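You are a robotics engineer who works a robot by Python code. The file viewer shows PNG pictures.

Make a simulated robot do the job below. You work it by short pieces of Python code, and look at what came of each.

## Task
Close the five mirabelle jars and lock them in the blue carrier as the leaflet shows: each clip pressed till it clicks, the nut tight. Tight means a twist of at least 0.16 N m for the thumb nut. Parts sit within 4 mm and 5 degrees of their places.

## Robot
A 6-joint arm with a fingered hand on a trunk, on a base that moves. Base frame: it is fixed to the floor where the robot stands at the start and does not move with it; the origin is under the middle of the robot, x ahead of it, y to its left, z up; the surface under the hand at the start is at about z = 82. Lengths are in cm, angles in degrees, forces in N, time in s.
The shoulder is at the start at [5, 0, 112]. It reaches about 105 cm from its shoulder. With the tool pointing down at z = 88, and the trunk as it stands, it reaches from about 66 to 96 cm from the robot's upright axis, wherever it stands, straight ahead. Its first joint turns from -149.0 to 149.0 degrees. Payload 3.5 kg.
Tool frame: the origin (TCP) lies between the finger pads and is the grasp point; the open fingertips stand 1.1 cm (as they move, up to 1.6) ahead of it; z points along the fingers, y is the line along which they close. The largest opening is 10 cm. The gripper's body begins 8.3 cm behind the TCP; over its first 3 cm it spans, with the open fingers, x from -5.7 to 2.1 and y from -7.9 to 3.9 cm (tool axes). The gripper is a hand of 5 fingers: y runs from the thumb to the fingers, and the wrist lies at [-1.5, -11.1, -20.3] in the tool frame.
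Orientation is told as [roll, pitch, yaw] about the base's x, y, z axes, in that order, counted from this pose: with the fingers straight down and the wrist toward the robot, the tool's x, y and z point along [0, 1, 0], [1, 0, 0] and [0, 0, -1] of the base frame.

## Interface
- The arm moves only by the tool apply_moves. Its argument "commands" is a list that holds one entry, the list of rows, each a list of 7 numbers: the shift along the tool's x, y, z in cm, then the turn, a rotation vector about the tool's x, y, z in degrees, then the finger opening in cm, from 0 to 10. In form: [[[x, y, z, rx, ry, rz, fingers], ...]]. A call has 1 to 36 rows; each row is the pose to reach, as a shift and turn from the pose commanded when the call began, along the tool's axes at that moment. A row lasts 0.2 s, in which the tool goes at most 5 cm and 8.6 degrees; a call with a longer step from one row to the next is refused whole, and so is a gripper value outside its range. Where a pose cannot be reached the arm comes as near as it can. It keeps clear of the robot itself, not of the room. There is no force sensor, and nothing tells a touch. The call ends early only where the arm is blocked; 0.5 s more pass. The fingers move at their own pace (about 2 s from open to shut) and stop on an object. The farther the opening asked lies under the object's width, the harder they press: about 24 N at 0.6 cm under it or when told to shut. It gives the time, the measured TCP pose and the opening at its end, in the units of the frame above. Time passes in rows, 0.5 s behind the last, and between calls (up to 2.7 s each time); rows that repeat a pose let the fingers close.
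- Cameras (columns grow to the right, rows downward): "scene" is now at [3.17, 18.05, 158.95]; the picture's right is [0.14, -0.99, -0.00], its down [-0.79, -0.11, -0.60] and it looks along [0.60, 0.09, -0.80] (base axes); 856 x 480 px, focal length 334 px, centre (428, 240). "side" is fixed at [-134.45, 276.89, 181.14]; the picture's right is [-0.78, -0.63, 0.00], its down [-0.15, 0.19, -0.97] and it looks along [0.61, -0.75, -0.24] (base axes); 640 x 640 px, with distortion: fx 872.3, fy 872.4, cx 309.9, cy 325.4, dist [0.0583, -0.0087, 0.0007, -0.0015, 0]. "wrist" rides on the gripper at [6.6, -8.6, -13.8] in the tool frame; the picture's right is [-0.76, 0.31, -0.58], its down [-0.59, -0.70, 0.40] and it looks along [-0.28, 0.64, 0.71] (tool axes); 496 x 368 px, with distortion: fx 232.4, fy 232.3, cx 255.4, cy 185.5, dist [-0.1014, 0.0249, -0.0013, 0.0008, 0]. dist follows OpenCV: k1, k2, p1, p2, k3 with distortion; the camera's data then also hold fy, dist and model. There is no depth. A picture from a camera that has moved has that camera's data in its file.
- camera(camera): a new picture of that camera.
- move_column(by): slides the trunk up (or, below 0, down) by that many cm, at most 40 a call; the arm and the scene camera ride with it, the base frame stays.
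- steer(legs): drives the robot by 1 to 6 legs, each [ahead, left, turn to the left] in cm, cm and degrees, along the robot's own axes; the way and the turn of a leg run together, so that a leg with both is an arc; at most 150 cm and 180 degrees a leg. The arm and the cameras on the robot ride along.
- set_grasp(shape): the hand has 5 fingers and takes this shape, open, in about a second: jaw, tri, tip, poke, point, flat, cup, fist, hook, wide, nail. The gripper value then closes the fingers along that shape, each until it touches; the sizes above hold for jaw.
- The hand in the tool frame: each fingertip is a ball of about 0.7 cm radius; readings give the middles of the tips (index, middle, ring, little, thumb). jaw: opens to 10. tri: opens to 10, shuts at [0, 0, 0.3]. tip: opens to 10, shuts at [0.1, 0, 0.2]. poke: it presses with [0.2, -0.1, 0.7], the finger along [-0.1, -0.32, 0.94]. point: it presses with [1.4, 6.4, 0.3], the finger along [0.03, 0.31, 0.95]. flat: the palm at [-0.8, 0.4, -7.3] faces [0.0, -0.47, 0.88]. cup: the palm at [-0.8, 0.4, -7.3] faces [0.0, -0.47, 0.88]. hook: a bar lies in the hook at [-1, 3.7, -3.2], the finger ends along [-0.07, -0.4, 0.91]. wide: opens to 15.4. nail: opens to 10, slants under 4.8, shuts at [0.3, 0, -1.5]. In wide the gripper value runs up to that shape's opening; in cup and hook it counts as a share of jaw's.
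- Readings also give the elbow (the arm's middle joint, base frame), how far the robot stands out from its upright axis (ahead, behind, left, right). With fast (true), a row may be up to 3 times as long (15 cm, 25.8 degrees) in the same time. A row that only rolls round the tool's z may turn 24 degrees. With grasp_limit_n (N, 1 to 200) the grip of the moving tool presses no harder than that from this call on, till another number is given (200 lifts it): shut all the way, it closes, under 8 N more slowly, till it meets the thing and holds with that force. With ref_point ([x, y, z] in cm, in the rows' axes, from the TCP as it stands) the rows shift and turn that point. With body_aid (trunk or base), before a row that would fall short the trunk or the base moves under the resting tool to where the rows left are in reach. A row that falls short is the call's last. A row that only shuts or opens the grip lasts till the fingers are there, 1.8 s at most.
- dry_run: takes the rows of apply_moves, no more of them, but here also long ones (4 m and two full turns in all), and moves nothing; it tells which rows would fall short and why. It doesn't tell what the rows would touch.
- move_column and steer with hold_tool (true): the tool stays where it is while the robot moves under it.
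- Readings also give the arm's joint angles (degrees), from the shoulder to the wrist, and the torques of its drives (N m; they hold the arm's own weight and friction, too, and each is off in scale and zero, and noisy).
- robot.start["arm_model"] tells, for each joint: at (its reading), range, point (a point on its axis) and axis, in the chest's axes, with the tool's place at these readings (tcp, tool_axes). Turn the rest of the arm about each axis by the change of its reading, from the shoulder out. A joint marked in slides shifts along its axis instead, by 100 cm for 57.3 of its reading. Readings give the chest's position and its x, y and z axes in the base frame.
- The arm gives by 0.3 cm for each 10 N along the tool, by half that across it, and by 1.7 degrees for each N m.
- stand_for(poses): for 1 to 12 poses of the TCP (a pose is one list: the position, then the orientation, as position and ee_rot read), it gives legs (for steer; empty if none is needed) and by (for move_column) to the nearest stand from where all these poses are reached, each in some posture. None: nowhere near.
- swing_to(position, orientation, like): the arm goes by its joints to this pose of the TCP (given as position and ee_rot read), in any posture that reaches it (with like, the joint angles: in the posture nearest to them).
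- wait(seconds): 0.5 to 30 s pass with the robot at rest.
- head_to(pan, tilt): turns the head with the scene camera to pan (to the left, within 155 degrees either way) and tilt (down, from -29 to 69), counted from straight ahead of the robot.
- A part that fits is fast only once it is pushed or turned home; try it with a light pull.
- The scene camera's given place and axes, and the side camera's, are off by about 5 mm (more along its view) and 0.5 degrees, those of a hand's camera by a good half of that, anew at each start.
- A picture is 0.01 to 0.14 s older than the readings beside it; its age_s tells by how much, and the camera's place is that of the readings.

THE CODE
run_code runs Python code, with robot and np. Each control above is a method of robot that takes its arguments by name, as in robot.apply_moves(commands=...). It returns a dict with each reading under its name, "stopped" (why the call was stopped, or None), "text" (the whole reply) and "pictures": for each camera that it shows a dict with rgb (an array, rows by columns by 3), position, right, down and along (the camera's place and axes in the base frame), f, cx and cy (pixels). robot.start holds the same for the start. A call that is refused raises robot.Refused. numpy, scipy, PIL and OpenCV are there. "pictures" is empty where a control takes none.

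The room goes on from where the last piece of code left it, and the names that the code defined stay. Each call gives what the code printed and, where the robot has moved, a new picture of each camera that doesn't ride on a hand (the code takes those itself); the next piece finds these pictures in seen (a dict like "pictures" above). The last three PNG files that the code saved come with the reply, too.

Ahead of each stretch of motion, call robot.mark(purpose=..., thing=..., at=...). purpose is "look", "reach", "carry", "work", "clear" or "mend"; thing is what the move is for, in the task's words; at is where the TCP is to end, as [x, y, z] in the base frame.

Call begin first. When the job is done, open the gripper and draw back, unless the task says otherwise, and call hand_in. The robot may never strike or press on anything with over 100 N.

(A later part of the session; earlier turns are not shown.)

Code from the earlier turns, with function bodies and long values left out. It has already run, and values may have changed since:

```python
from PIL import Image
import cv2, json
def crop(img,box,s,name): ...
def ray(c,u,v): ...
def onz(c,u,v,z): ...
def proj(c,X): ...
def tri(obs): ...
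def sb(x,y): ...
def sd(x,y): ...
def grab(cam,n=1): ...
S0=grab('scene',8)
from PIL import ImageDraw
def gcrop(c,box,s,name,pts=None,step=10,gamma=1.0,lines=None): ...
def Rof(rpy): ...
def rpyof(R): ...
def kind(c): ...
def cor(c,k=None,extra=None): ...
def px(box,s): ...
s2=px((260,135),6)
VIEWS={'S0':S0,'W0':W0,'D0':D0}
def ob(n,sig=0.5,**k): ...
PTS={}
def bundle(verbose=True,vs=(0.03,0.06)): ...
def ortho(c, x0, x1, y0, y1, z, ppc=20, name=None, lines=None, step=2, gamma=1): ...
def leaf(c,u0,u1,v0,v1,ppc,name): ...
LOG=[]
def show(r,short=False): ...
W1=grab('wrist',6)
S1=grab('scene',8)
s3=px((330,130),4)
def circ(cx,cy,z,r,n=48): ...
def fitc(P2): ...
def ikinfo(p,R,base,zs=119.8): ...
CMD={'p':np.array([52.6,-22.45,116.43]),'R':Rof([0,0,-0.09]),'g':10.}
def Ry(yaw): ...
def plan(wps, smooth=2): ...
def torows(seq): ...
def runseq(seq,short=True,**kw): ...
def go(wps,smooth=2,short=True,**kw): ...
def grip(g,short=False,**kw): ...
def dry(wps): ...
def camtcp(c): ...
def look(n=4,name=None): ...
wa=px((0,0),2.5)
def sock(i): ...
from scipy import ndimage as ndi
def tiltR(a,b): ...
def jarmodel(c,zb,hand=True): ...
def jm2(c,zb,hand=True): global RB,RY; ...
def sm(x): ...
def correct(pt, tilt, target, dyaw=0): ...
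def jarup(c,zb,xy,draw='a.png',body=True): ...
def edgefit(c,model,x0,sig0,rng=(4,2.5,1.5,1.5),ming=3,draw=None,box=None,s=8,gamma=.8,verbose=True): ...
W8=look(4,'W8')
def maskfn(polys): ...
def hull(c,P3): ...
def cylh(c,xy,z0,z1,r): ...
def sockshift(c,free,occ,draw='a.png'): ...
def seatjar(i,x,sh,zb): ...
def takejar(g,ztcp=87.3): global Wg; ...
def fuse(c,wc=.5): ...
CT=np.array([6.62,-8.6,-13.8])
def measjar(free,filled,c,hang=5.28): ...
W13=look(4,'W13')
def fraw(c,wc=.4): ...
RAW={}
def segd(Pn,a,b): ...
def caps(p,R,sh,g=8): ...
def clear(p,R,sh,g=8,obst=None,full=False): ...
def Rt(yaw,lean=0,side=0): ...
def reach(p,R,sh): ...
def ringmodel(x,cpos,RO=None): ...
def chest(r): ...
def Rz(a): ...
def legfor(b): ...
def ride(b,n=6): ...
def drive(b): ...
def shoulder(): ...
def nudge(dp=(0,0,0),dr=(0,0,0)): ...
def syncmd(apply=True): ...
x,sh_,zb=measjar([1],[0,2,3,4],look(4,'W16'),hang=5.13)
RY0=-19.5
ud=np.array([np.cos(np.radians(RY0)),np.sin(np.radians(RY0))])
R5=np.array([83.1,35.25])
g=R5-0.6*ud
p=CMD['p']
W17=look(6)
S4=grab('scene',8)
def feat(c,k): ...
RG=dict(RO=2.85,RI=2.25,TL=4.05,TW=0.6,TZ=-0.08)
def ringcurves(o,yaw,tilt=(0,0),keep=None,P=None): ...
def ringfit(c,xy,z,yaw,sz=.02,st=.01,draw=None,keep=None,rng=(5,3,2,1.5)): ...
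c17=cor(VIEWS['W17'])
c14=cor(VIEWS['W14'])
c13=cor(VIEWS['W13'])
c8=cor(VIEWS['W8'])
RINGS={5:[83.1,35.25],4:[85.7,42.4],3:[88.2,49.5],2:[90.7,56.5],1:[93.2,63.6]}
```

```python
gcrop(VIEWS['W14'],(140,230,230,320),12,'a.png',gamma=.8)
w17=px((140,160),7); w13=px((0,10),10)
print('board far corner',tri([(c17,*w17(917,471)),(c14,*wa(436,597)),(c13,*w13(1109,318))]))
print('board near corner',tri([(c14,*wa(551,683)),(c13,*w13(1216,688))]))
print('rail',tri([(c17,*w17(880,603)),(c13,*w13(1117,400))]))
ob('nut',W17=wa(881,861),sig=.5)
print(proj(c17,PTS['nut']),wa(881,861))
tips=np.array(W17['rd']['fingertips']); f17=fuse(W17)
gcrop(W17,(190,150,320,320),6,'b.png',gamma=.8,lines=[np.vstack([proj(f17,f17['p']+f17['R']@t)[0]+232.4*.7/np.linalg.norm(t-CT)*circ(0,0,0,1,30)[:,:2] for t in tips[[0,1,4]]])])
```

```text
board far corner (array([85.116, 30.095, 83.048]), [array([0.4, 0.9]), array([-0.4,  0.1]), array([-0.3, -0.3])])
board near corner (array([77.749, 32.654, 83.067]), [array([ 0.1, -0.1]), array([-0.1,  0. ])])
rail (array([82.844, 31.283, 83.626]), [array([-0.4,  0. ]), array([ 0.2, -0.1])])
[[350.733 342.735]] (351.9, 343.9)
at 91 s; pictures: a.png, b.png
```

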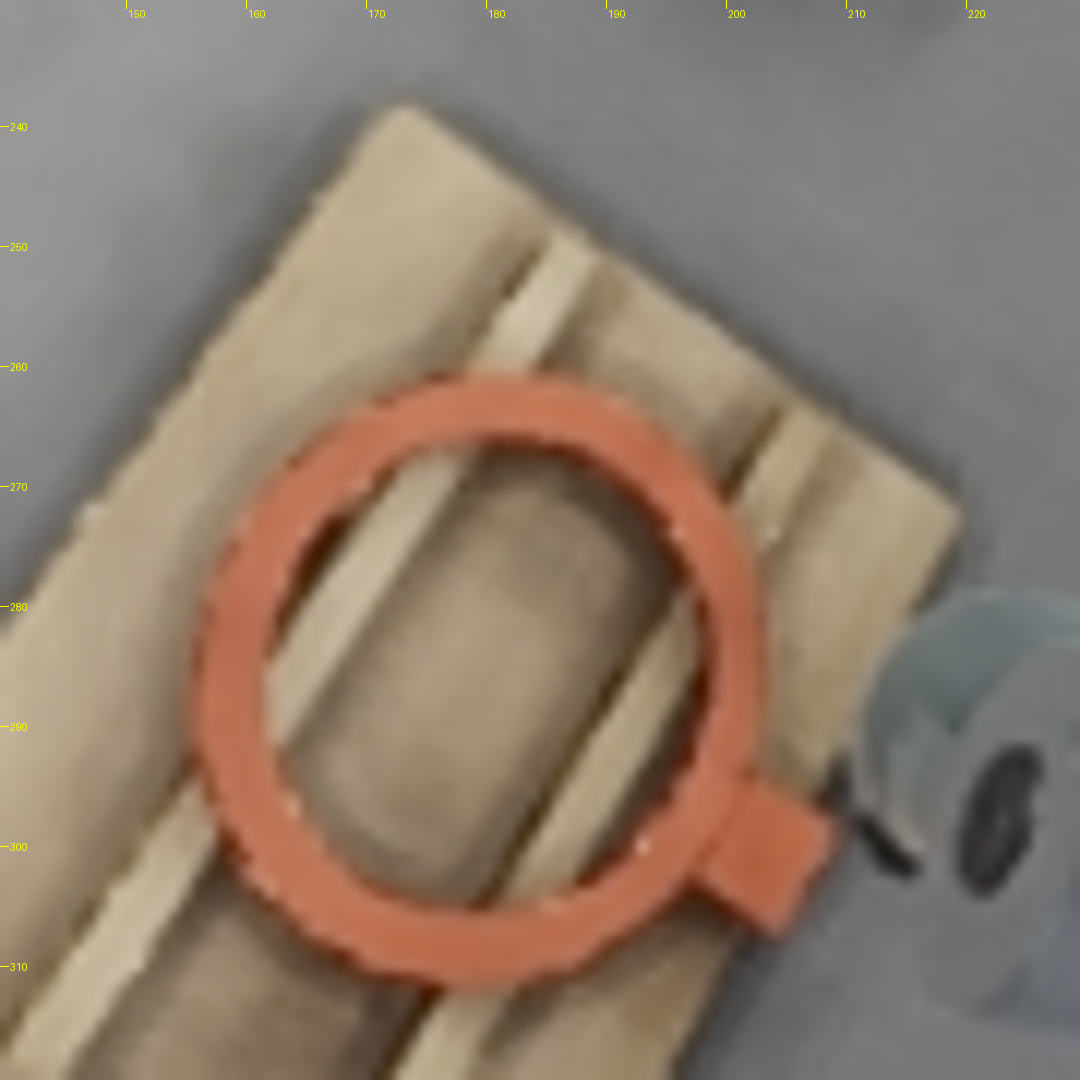

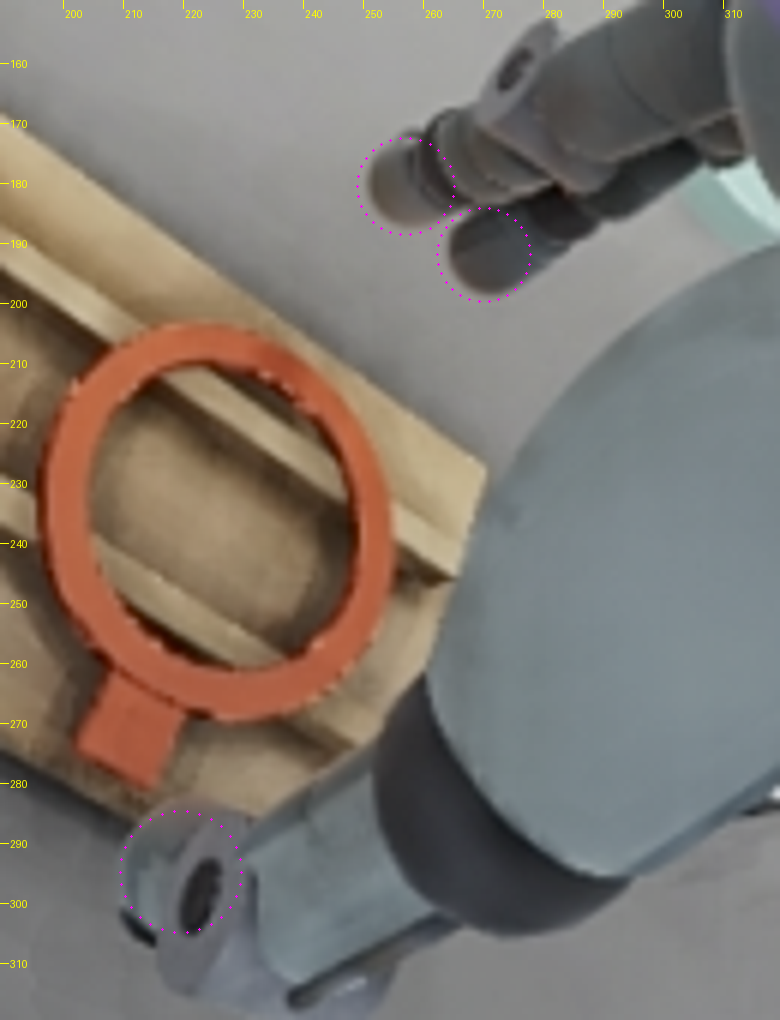

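```python
RG.update(RO=2.89,RI=2.22,TL=3.97,TW=.61); ZR=83.85
x=ringfit(fuse(W17),[82.9,35.46],ZR,-19)
def ringgrasp(x):
    ud=np.array([np.cos(np.radians(x[3])),np.sin(np.radians(x[3]))]); g=x[:2]-0.6*ud
    go([([*g,86],x[3],None,1.5),([*g,84.17],x[3],None,1.2)],smooth=1)
    return g
g=ringgrasp(x)
c=look(3); gcrop(c,(170,150,320,320),5,'a.png',gamma=.8)
r=grip(0,grasp_limit_n=5)
c=look(3); gcrop(c,(170,150,320,320),5,'b.png',gamma=.8)
```

```text
fit [ 82.915  35.461  83.846 -18.868   0.      0.   ] +- [0.01 0.01 0.02 0.31 0.01 0.01] n [56, 50, 7, 7, 7] mad 0.11
t 91.9 pos [82.23, 35.71, 84.14] rot [-0.2, -0.1, -18.8] open 8.46 stopped None
  rows 4 err [-0.12  0.06 -0.03] [-0.2 -0.   0.1]
cam tcp [82.17 35.81 84.21] -cmd [-0.17  0.16  0.04] [-0.21  0.06  0.07]
t 93.7 pos [82.3, 35.75, 84.31] rot [-0.1, -0.1, -18.8] open 6.09 stopped None
 tips [[0.84, 3.69, 0.34], [-0.76, 3.65, 0.44], [-2.27, -1.78, -4.62], [-3.26, -1.77, -5.59], [-0.02, -4.06, 0.33]]
 q [-16.3, 76.6, 0.0, 10.0, -36.7, -62.2, 74.6] tau [-0.3, 14.68, -0.91, -5.74, -0.07, -0.13, 0.23]
 base [19.3, -7.35, 26.2] chest [19.62, -7.26, 119.74] 26.0
  rows 1 err [-0.05  0.1   0.14] [-0.1 -0.1  0.1]
cam tcp [82.25 35.58 84.23] -cmd [-0.1  -0.08  0.06] [-0.29 -0.08  0.04]
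at 94 s; pictures: scene, side, a.png, b.png
```

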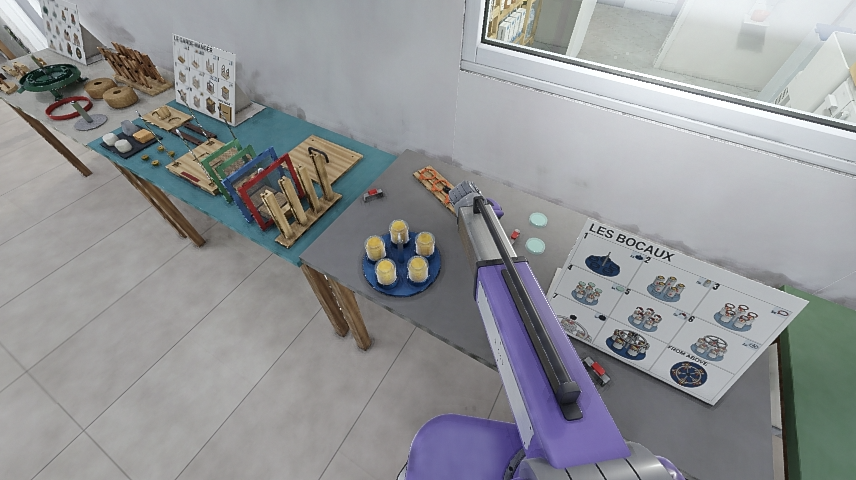

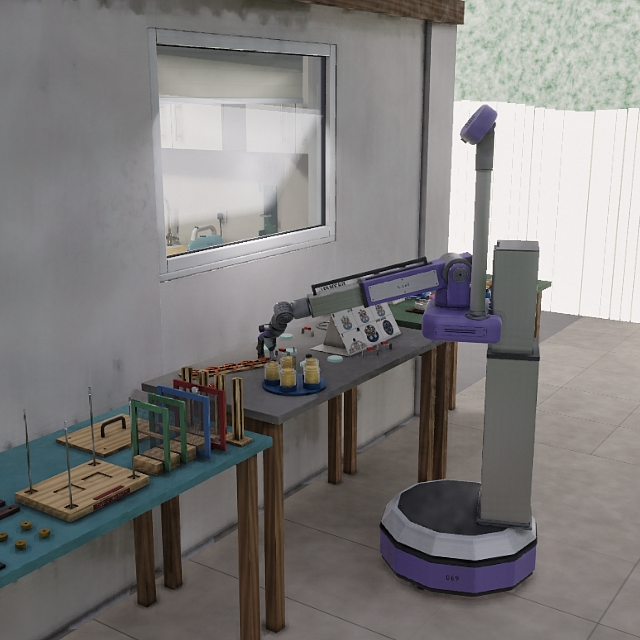

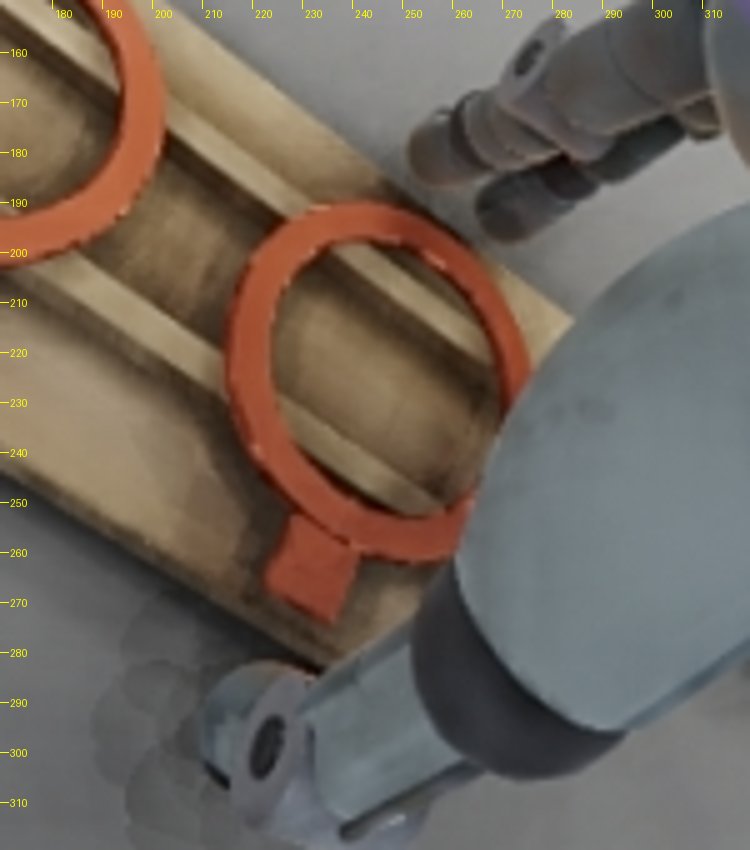

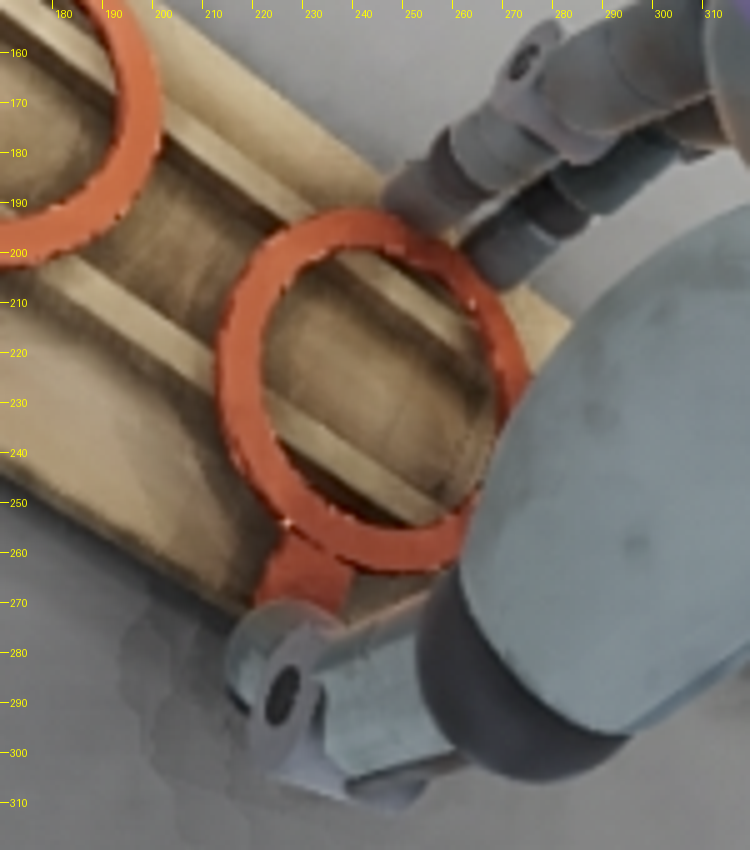

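```python
Wr=c; fr=fuse(Wr)
HANDPOLY=np.array([(244,186),(250,178),(262,170),(268,152),(305,140),(325,128),(390,150),(496,200),(496,368),(420,368),(418,345),(345,272),(290,305),(272,312),(245,315),(220,305),(212,285),(216,270),(228,266),(238,272),(252,266),(259,258),(262,240),(274,222),(280,212),(268,209),(259,198),(250,196)],np.int32)
xr=ringfit(fr,[82.8,35.5],ZR,-19,keep=maskfn([HANDPOLY]),draw='a.png'); print(fr['p'], 'in tool',fr['R'].T@(xr[:3]-fr['p']))
c16=cor(VIEWS['W16'])
gcrop(c16,(50,235,180,355),8,'b.png',gamma=1.2,lines=[proj(c16,circ(*sock(0),z,r_,72)) for z,r_ in ((90.3,1.8),(90.3,2.1),(89.55,2.95))])
gcrop(c16,(70,60,250,205),7,'c.png',gamma=1.2,lines=[np.vstack([proj(c16,circ(*sock(i),z,r_,60)) for i in (2,3)]) for z,r_ in ((90.3,1.8),(90.3,2.1),(89.55,2.95))])
```

```text
fit [ 82.748  35.575  83.856 -18.289  -0.     -0.   ] +- [0.01 0.02 0.02 0.39 0.01 0.01] n [31, 41, 6, 3, 0] mad 0.24
[82.313 35.664 84.223] in tool [0.057 0.44  0.368]
at 94 s; pictures: a.png, b.png, c.png
```

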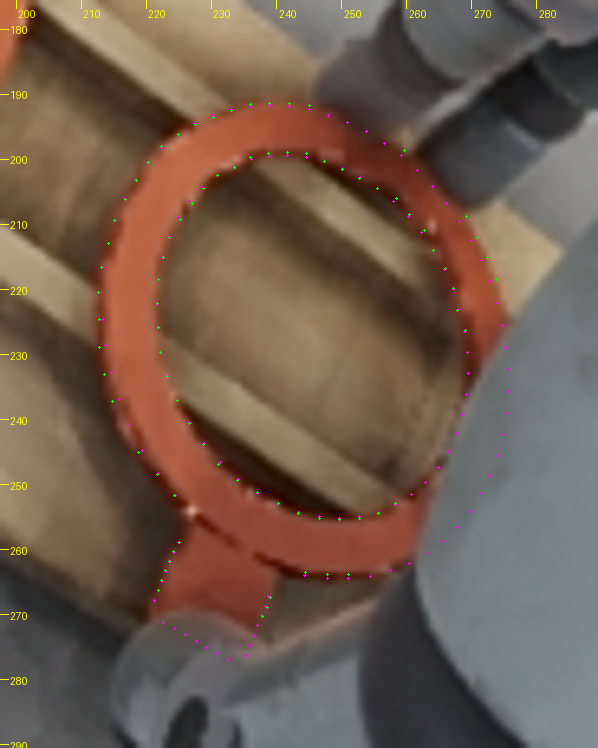

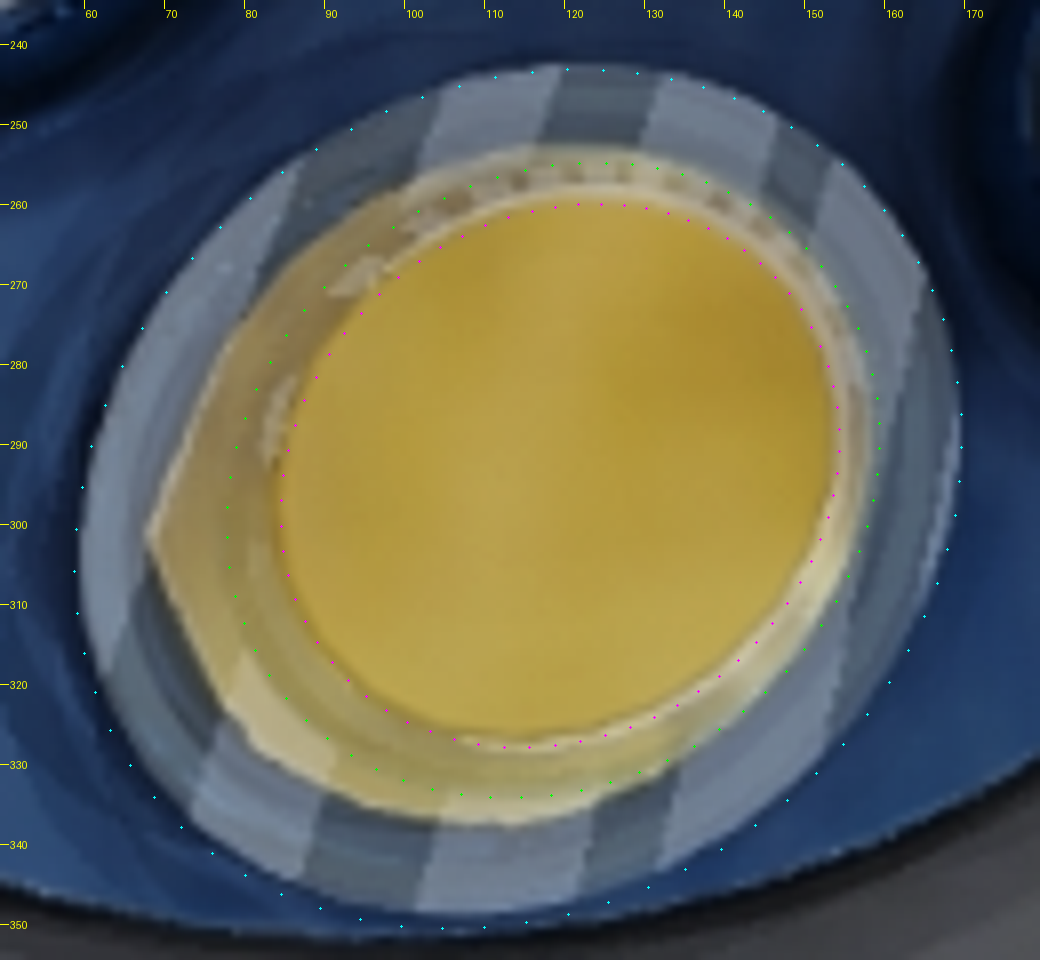

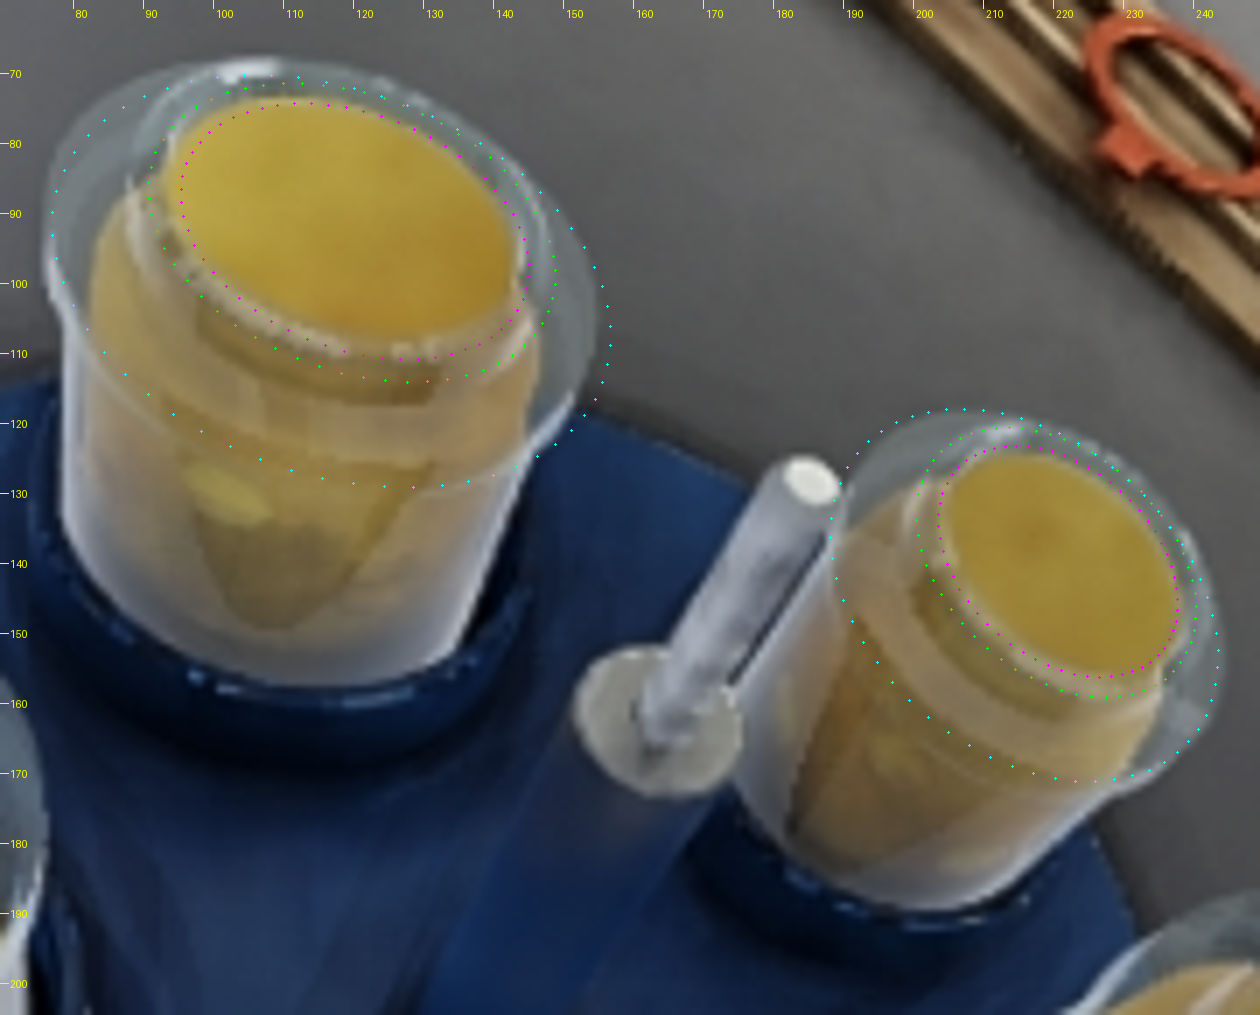

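```python
JT=dict(zy=90.3,ry=1.77,zf=89.6,rf=2.92)
def topcurves(c,xy,dz=0,keep=None,P=None):
    P=P or JT; o=np.array([xy[0],xy[1],dz]); v=np.array(c['position'])-o-[0,0,90]; a0=np.arctan2(v[1],v[0]); el=np.degrees(np.arctan2(v[2],np.hypot(v[0],v[1])))
    def arc(r,z,a1,a2,n=36): a=a0+np.radians(np.linspace(a1,a2,n)); return o+np.stack([r*np.cos(a),r*np.sin(a),0*a+z],1)
    w_=175 if el>72 else 95
    return [(arc(P['ry'],P['zy'],180-w_,180+w_),'yel',1,o+[0,0,P['zy']],keep),(arc(P['rf'],P['zf'],180-min(w_,110),180+min(w_,110),44),'lum',0,o+[0,0,P['zf']],keep)]
hk=maskfn([HANDPOLY])
for nm,ids in (('W16',(0,2,3)),('W13',(0,2)),('W6',(2,)),('W9',(3,)),('S3',(0,2,3,4)),('S4',(0,1,2,3,4))):
    c_=cor(VIEWS[nm])
    for i in ids:
        print(nm,i,end=' ')
        def m(x): return topcurves(c_,sock(i)+x[:2],0,hk if nm[0]=='W' else None,dict(zy=x[2],ry=x[3],zf=89.6,rf=x[4]))
        edgefit(c_,m,[0,0,90.3,1.77,2.92],[.5,.5,.2,.1,.1],rng=(3,2,1.5) if nm[0]=='W' else (1.5,1,1))
```

```text
W16 0 fit [ 0.053  0.033 90.075  1.826  2.925] +- [0.01 0.01 0.12 0.02 0.01] n [36, 44] mad 0.12
W16 2 fit [ 0.116 -0.13  90.058  1.813  2.907] +- [0.04 0.02 0.06 0.03 0.02] n [36, 42] mad 0.08
W16 3 fit [ 0.172  0.204 90.092  1.81   2.905] +- [0.03 0.01 0.05 0.02 0.02] n [36, 42] mad 0.09
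W13 0 fit [ 0.034  0.022 90.192  1.816  2.922] +- [0.02 0.01 0.09 0.01 0.01] n [36, 44] mad 0.14
W13 2 fit [ 0.009 -0.13  90.149  1.801  2.915] +- [0.03 0.02 0.08 0.02 0.02] n [36, 34] mad 0.07
W6 2 fit [ 0.026 -0.122 90.231  1.794  2.944] +- [0.04 0.01 0.07 0.02 0.02] n [36, 42] mad 0.09
W9 3 fit [ 0.221 -0.074 90.064  1.823  2.936] +- [0.04 0.05 0.05 0.03 0.02] n [36, 31] mad 0.09
S3 0 fit [-0.048 -0.022 90.218  1.806  2.938] +- [0.04 0.03 0.15 0.03 0.03] n [31, 44] mad 0.11
S3 2 fit [-0.137 -0.151 90.188  1.777  2.957] +- [0.08 0.05 0.16 0.07 0.06] n [29, 27] mad 0.1
S3 3 fit [ 0.009  0.135 90.212  1.755  2.941] +- [0.06 0.03 0.16 0.06 0.04] n [31, 43] mad 0.08
S3 4 fit [-0.2    0.017 90.344  1.812  2.935] +- [0.04 0.03 0.15 0.03 0.03] n [33, 44] mad 0.1
S4 0 fit [-0.067 -0.007 90.248  1.806  2.922] +- [0.06 0.06 0.14 0.05 0.05] n [36, 44] mad 0.08
S4 1 fit [-0.142  0.019 90.273  1.806  2.952] +- [0.07 0.06 0.14 0.05 0.05] n [36, 42] mad 0.08
S4 2 fit [-0.253 -0.118 90.199  1.81   2.946] +- [0.07 0.06 0.13 0.06 0.05] n [36, 44] mad 0.06
S4 3 fit [-0.107  0.119 90.261  1.773  2.937] +- [0.07 0.07 0.13 0.06 0.05] n [36, 37] mad 0.06
S4 4 fit [-0.252 -0.02  90.264  1.794  2.939] +- [0.07 0.07 0.14 0.06 0.05] n [36, 41] mad 0.09
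at 94 s; pictures: none, as the robot has not moved
```

```python
JT.update(zy=90.17,ry=1.81,zf=89.6,rf=2.925)
JP={0:sock(0)+[.03,.02],1:sock(1)+[-.03,.02],2:sock(2)+[0,-.13],3:sock(3)+[.13,.12],4:sock(4)+[-.1,0]}
YAW=4.35
def over(i,off=(0.05,0.44),yaw=YAW): return JP[i]-(Ry(yaw)@[off[0],off[1],0])[:2]
t=over(2); p=CMD['p']
robot.mark(purpose='carry',thing='first rubber ring',at=[*t,90.5])
r=go([([p[0],p[1],86],None,None,1.0),([p[0]-2,p[1]+1,91],None,None,3),([t[0]+5,t[1]-2,93.3],YAW,None,4),([*t,93],YAW,None,3),([*t,91.7],YAW,None,1.5)],short=False)
W18=look(5); f=fuse(W18)
gcrop(W18,(170,160,310,310),7,'a.png',gamma=.8)
xr=ringfit(f,JP[2],f['p'][2]-.37,YAW,sz=.1,st=3,keep=hk,draw='b.png'); print('in tool',f['R'].T@(xr[:3]-f['p']))
```

```text
t 96.6 pos [62.76, 44.69, 91.87] rot [0.0, 0.0, 4.3] open 0.0 stopped None
 tips [[0.83, 0.36, 0.14], [-0.8, 0.39, 0.37], [-2.43, -1.63, -3.97], [-3.34, -1.61, -4.85], [0.06, -0.78, 0.36]]
 q [-33.7, 82.2, 0.0, 4.3, -33.5, -63.4, 65.7] tau [0.65, 11.98, -1.12, -2.11, -0.05, -0.03, 0.23]
 base [19.3, -7.35, 26.2] chest [19.57, -7.21, 119.85] 26.0
  rows 12 err [-0.21 -0.01  0.17] [ 0.   0.  -0.1]
cam tcp [62.63 44.7  91.83] -cmd [-0.34  0.    0.13] [-0.1   0.04 -0.15]
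fit [63.06  44.894 91.395  4.057  0.072 -0.755] +- [0.07 0.07 0.1  9.99 2.95 2.84] n [2, 4, 0, 0, 0] mad 0.18
in tool [0.178 0.239 0.382]
at 97 s; pictures: scene, side, a.png, b.png
```

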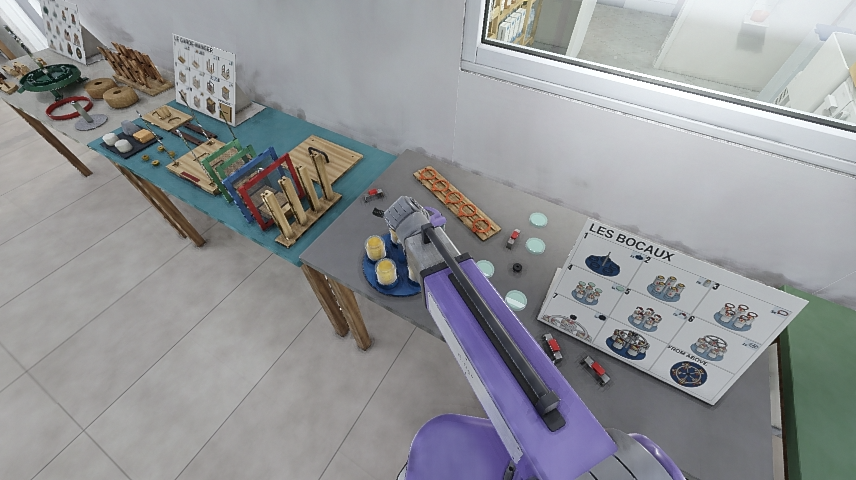

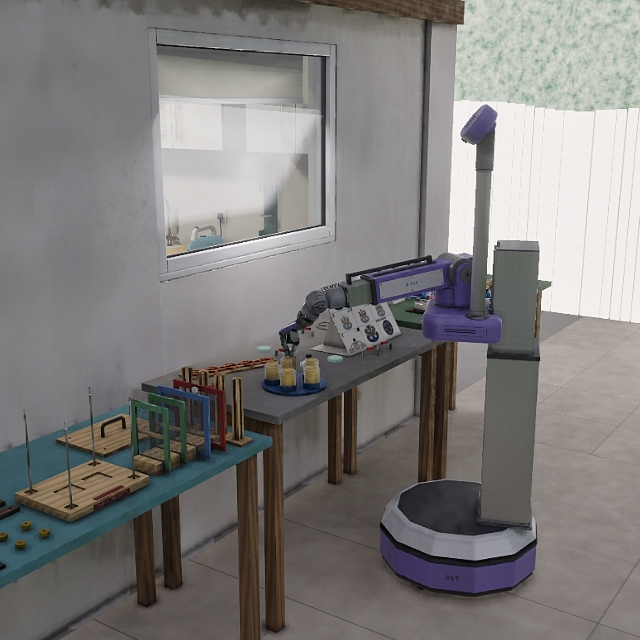

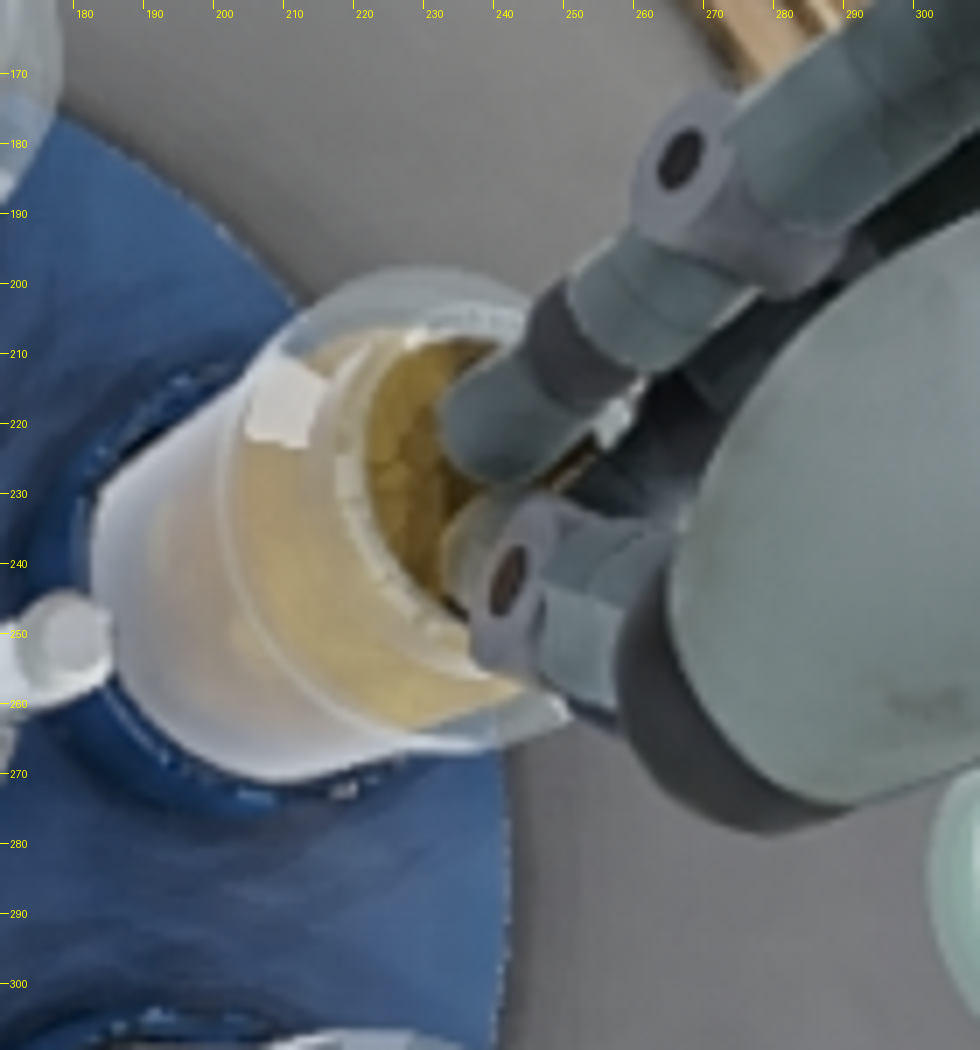

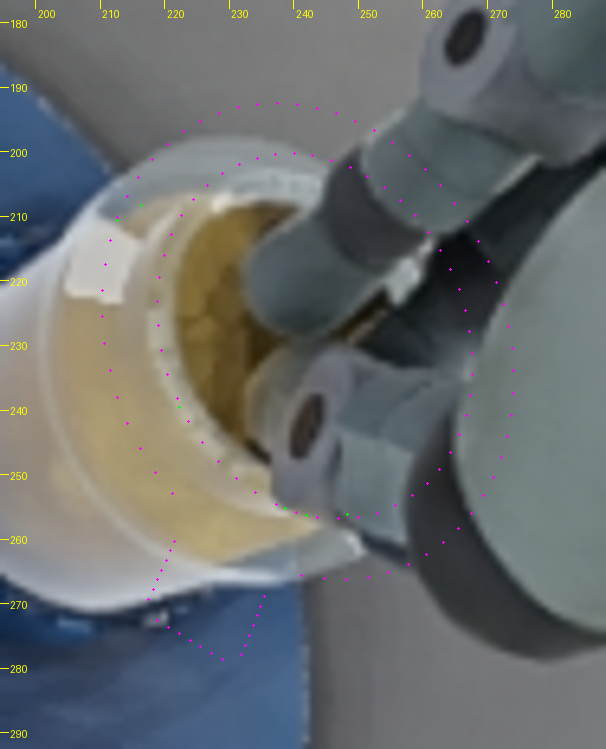

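```python
S5=grab('scene',8); VIEWS['S5']=S5; c5=cor(S5)
ortho(c5,76,98,28,70,ZR,24,'a.png',step=5,lines=[circ(82.75,35.57,ZR,2.55),circ(85.42,42.73,ZR,2.55),circ(87.8,49.55,ZR,2.55)])
for k,xy in ((5,[82.8,35.5]),(4,[85.42,42.73]),(3,[87.8,49.55]),(2,[90.4,56.6]),(1,[92.9,63.7])):
    print(k,end=' '); ringfit(c5,xy,ZR,-19,rng=(2,1,1))
gcrop(Wr,(205,170,290,300),9,'b.png',gamma=.7)
print(LOG[-2]['text'])
```

```text
5 fit [ 82.148  35.695  83.85  -16.444   0.     -0.   ] +- [0.05 0.05 0.02 1.43 0.01 0.01] n [47, 32, 7, 7, 7] mad 0.19
4 fit [ 85.156  42.656  83.85  -21.648   0.     -0.   ] +- [0.06 0.06 0.02 1.65 0.01 0.01] n [56, 48, 7, 7, 7] mad 0.48
3 fit [ 87.863  49.66   83.851 -18.104   0.     -0.   ] +- [0.06 0.06 0.02 1.83 0.01 0.01] n [51, 34, 7, 7, 7] mad 0.31
2 fit [ 89.889  56.503  83.85  -23.507   0.     -0.   ] +- [0.07 0.06 0.02 1.96 0.01 0.01] n [50, 41, 7, 7, 7] mad 0.33
1 fit [ 92.864  63.951  83.85  -16.66   -0.     -0.   ] +- [0.07 0.06 0.02 2.27 0.01 0.01] n [40, 28, 7, 6, 7] mad 0.2
t: 93.7
position: [82.3, 35.75, 84.31]
ee_rot: [-0.1, -0.1, -18.8]
opening: 6.09
shape: tri
fingertips: [[0.84, 3.69, 0.34], [-0.76, 3.65, 0.44], [-2.27, -1.78, -4.62], [-3.26, -1.77, -5.59], [-0.02, -4.06, 0.33]]
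joint angles: [-16.3, 76.6, 0.0, 10.0, -36.7, -62.2, 74.6]
joint torques: [-0.3, 14.68, -0.91, -5.74, -0.07, -0.13, 0.23]
elbow: [64.32, 30.89, 107.45]
joints allow a turn about the tool's z of: [90.0, -190.0]
trunk travel left (down, up): [-69.3, 1.7]
robot x, y, heading: [19.3, -7.35, 26.2]
stands out: [79.9, 33.9, 31.0, 32.0]
chest position: [19.62, -7.26, 119.74]
chest axes: [[0.8988, 0.4383, -0.0008], [-0.4383, 0.8988, -0.001], [0.0003, 0.0013, 1.0]]
head pan, tilt: [8.2, 52.9]
at 97 s; pictures: a.png, b.png
```

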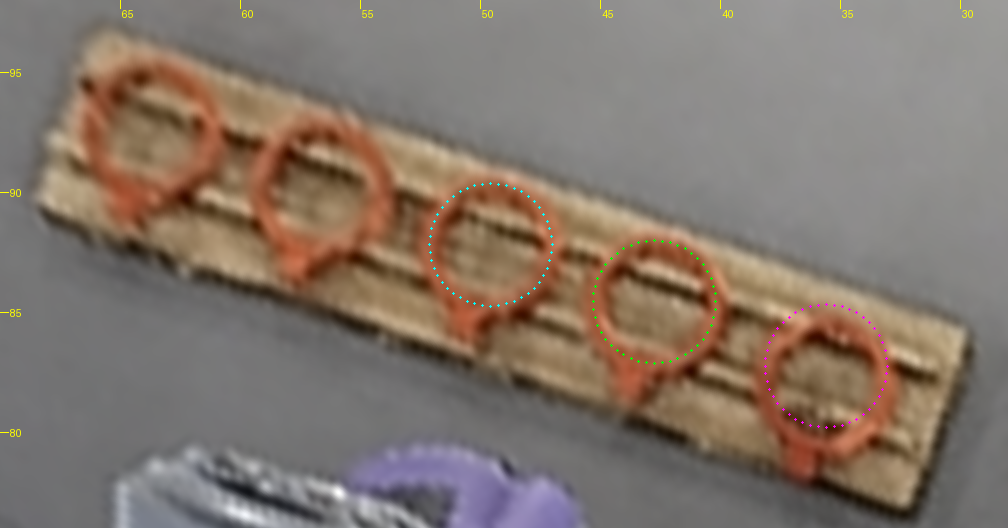

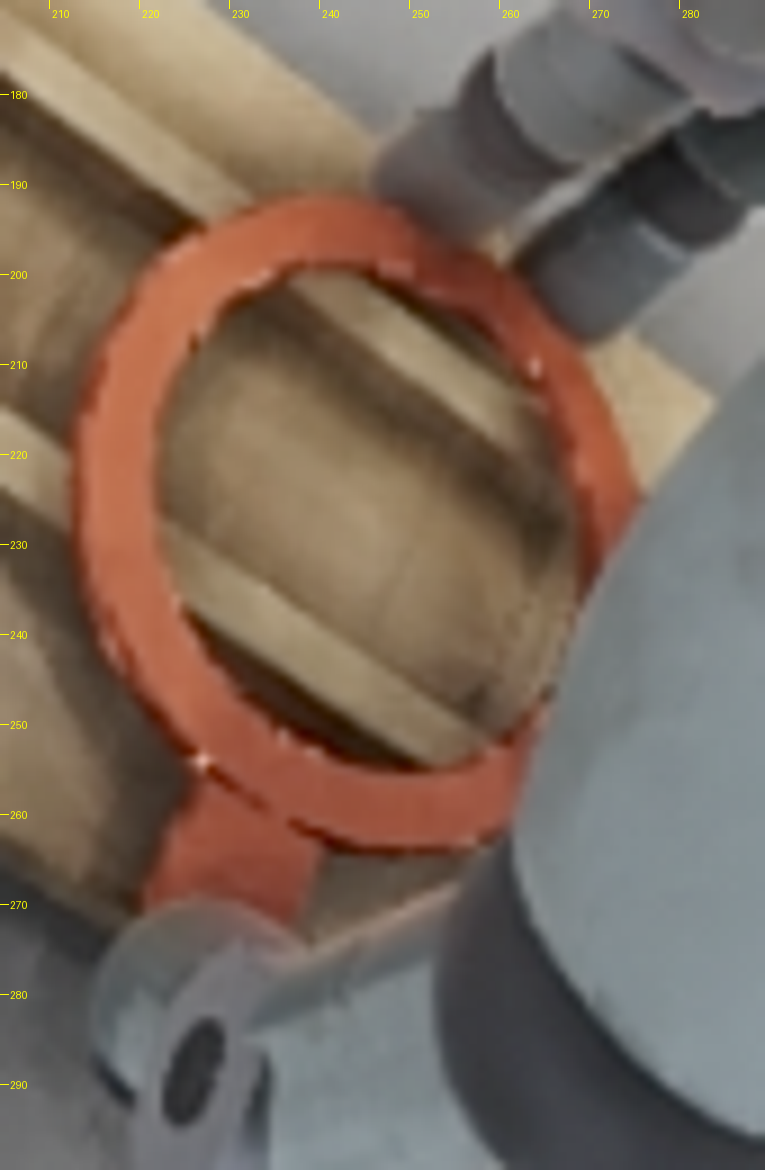

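```python
ims=[gcrop(W17,(243,165,287,207),12,None,gamma=.6,step=5),gcrop(W18,(225,205,269,247),12,None,gamma=.6,step=5),gcrop(W17,(200,275,244,317),12,None,gamma=.6,step=5),gcrop(W1,(248,160,292,202),12,None,gamma=.6,step=5)]
im=Image.new('RGB',(1056,1008))
for i,m in enumerate(ims): im.paste(m,((i%2)*528,(i//2)*504))
im.save('a.png')
ims=[gcrop(W13,(0,45,40,75),16,None,gamma=.7,step=5),gcrop(W8,(110,20,150,50),16,None,gamma=.7,step=5),gcrop(W17,(3,135,43,165),16,None,gamma=.7,step=5),gcrop(RAW['W16'],(220,62,260,92),16,None,gamma=.7,step=5)]
im=Image.new('RGB',(1280,960))
for i,m in enumerate(ims): im.paste(m,((i%2)*640,(i//2)*480))
im.save('b.png')
print('table corner',tri([(cor(S0),*s2(252,31)),(cor(VIEWS['W9']),*wa(748,233)),(cor(VIEWS['W5']),*wa(563,38)),(cor(S1),*s3(109,44))]))
print('table corner FR',tri([(cor(VIEWS['W1']),*wa(606,857)),(cor(VIEWS['W2']),*wa(799,862))]))
```

```text
table corner (array([101.927,  80.733,  82.056]), [array([-0.1, -0.1]), array([-0.6,  0.4]), array([-0.6, -0.6]), array([ 0.5, -0.3])])
table corner FR (array([ 49.591, -46.867,  82.009]), [array([-0.2,  0.1]), array([ 0.2, -0.3])])
at 97 s; pictures: a.png, b.png
```

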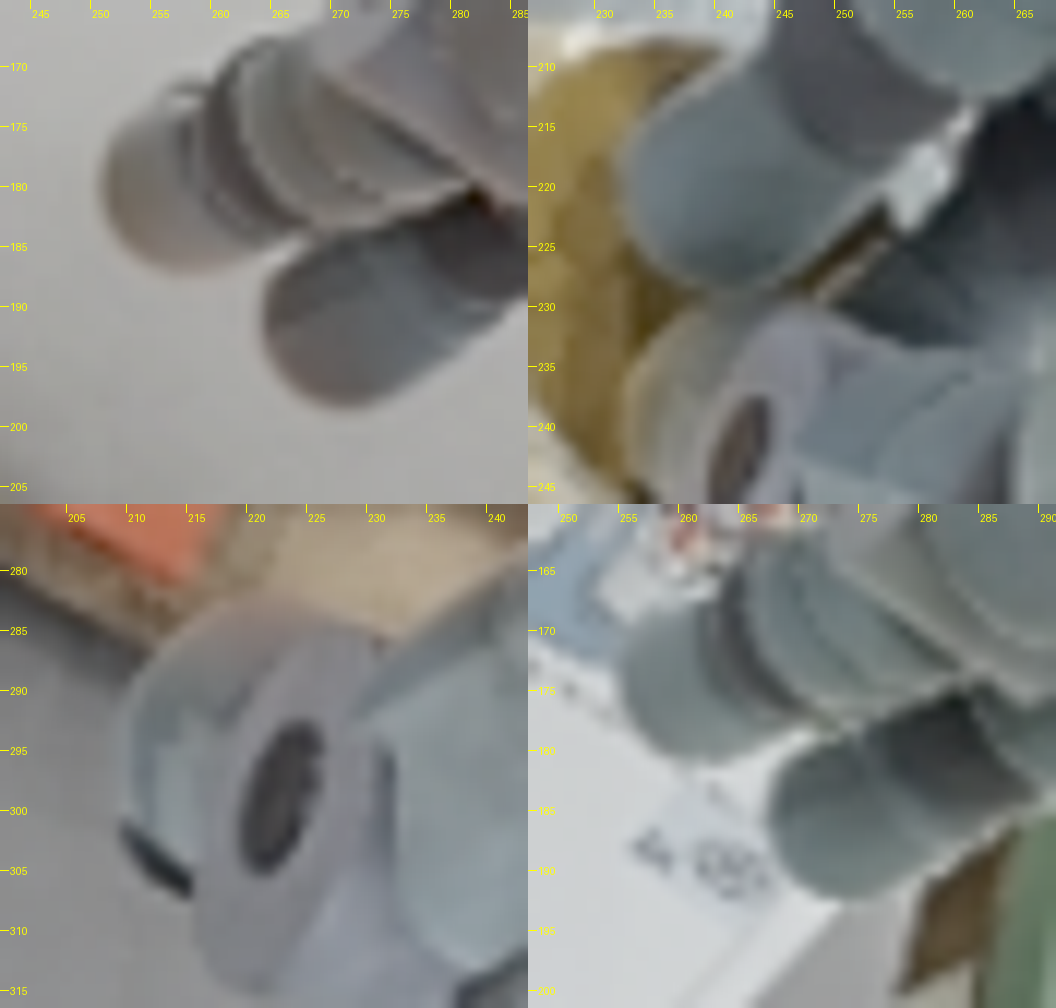

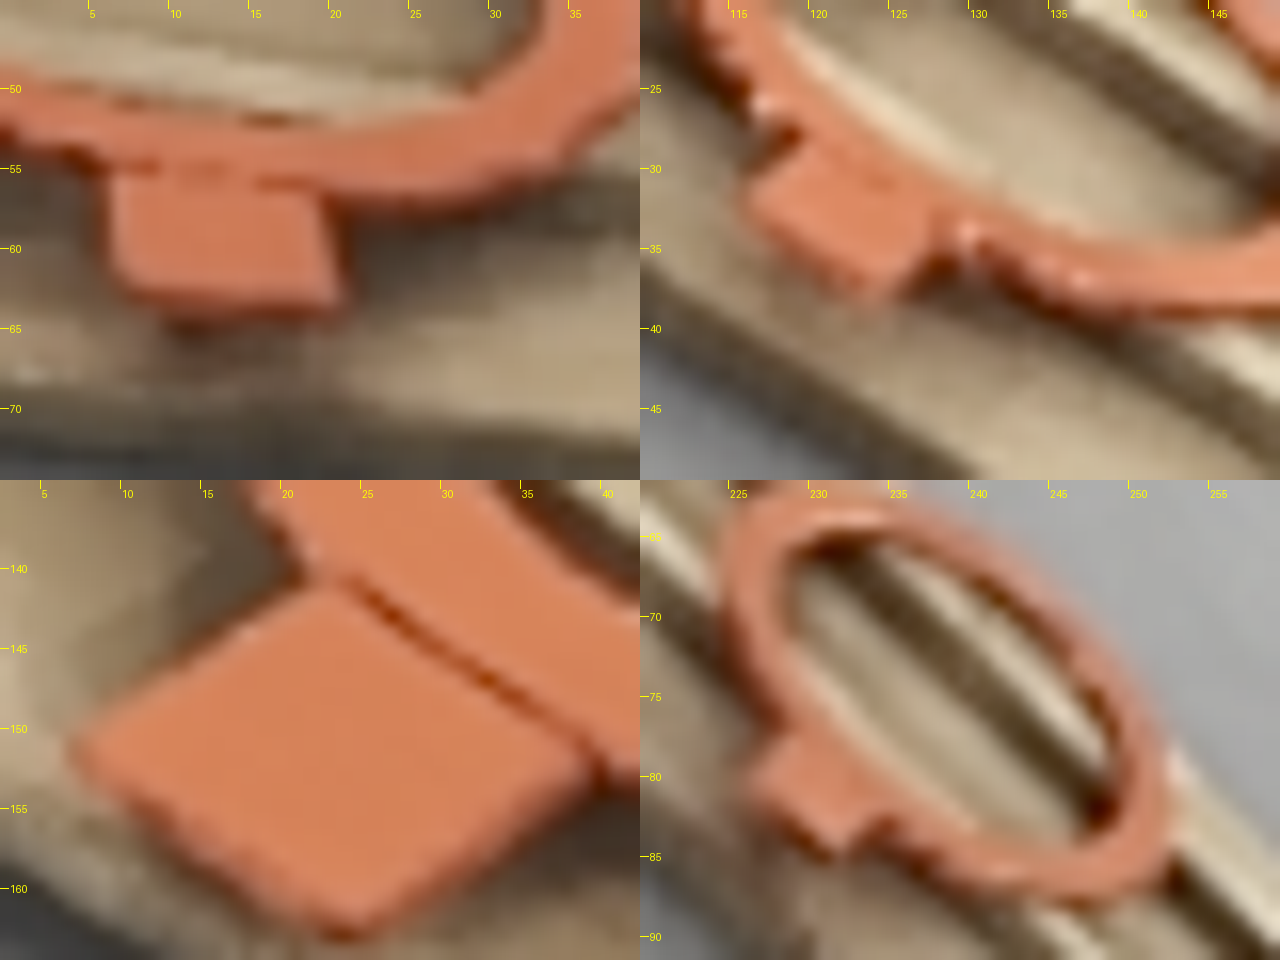

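```python
nd=np.array([np.cos(np.radians(-19.3)),np.sin(np.radians(-19.3)),0]); td=np.array([-nd[1],nd[0],0])
org=np.array([82.9,35.46,0])
def vprofile(c,tr,s0,s1,name=None):
    # unwrap the vertical plane at transverse offset tr along the rack
    ss=np.arange(s0,s1,.05); zz=np.arange(85,81,-.02); SS,ZZ=np.meshgrid(ss,zz)
    X=org+nd*tr+td*SS.reshape(-1,1)+np.array([0,0,1.])*ZZ.reshape(-1,1); uv=proj(c,X).astype(np.float32)
    im=cv2.remap(c['rgb'],uv[:,0].reshape(SS.shape),uv[:,1].reshape(SS.shape),cv2.INTER_CUBIC); return zz,im
import matplotlib; matplotlib.use('Agg'); import matplotlib.pyplot as plt
fig,ax=plt.subplots(2,3,figsize=(16,9))
for a,(nm,tr,s0,s1) in zip(ax.ravel(),[('W13',-4.05,-3.5,-1.5),('W8',-4.05,17,19),('W16',-4.05,2.5,5),('W13',1.25,3.4,4.2),('W8',1.25,24.4,25.2),('W16',1.25,10.3,11)]):
    zz,im=vprofile(cor(VIEWS[nm]),tr,s0,s1); m=im.astype(float).mean(1)
    for k,cl in enumerate('rgb'): a.plot(zz,m[:,k],cl)
    a.set_title(nm+' tr %g'%tr); a.grid(); a.set_xticks(np.arange(81,85.1,.4))
plt.tight_layout(); plt.savefig('a.png',dpi=80)
print(org+nd*0, (np.array([77.749,32.654,0])-org)@nd,(np.array([85.116,30.095,0])-org)@nd,(np.array([82.844,31.283,0])-org)@nd)
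```

```text
Traceback (most recent call last):
  File "code54", line 9, in <module>
    import matplotlib; matplotlib.use('Agg'); import matplotlib.pyplot as plt
    ^^^^^^^^^^^^^^^^^
ModuleNotFoundError: No module named 'matplotlib'
at 97 s; pictures: none, as the robot has not moved
```

```python
cases=[('W13',-4.55,-5,3),('W8',-4.55,15,23),('W16',-4.55,-5,3),('W13',1.3,-5,5),('W8',1.3,20,28),('W16',1.3,6,14)]
im=Image.new('RGB',(6*220,620))
for i,(nm,tr,s0,s1) in enumerate(cases):
    zz,m=vprofile(cor(VIEWS[nm]),tr,s0,s1); m=Image.fromarray(m).resize((215,600),Image.BICUBIC); d=ImageDraw.Draw(m)
    for z in np.arange(81.2,85,.2):
        y=(85-z)/4*600; d.line([(0,y),(6,y)],fill=(0,255,255)); d.text((8,y-5),'%.1f'%z,fill=(0,255,255))
    im.paste(m,(i*220,20)); ImageDraw.Draw(im).text((i*220+5,3),nm+' %g'%tr)
im.save('a.png')
print((np.array([77.749,32.654,0])-org)@nd,(np.array([85.116,30.095,0])-org)@nd,(np.array([82.844,31.283,0])-org)@nd)
```

```text
-3.9340953156519216 3.8646726256148733 1.3277057650744608
at 97 s; pictures: a.png
```

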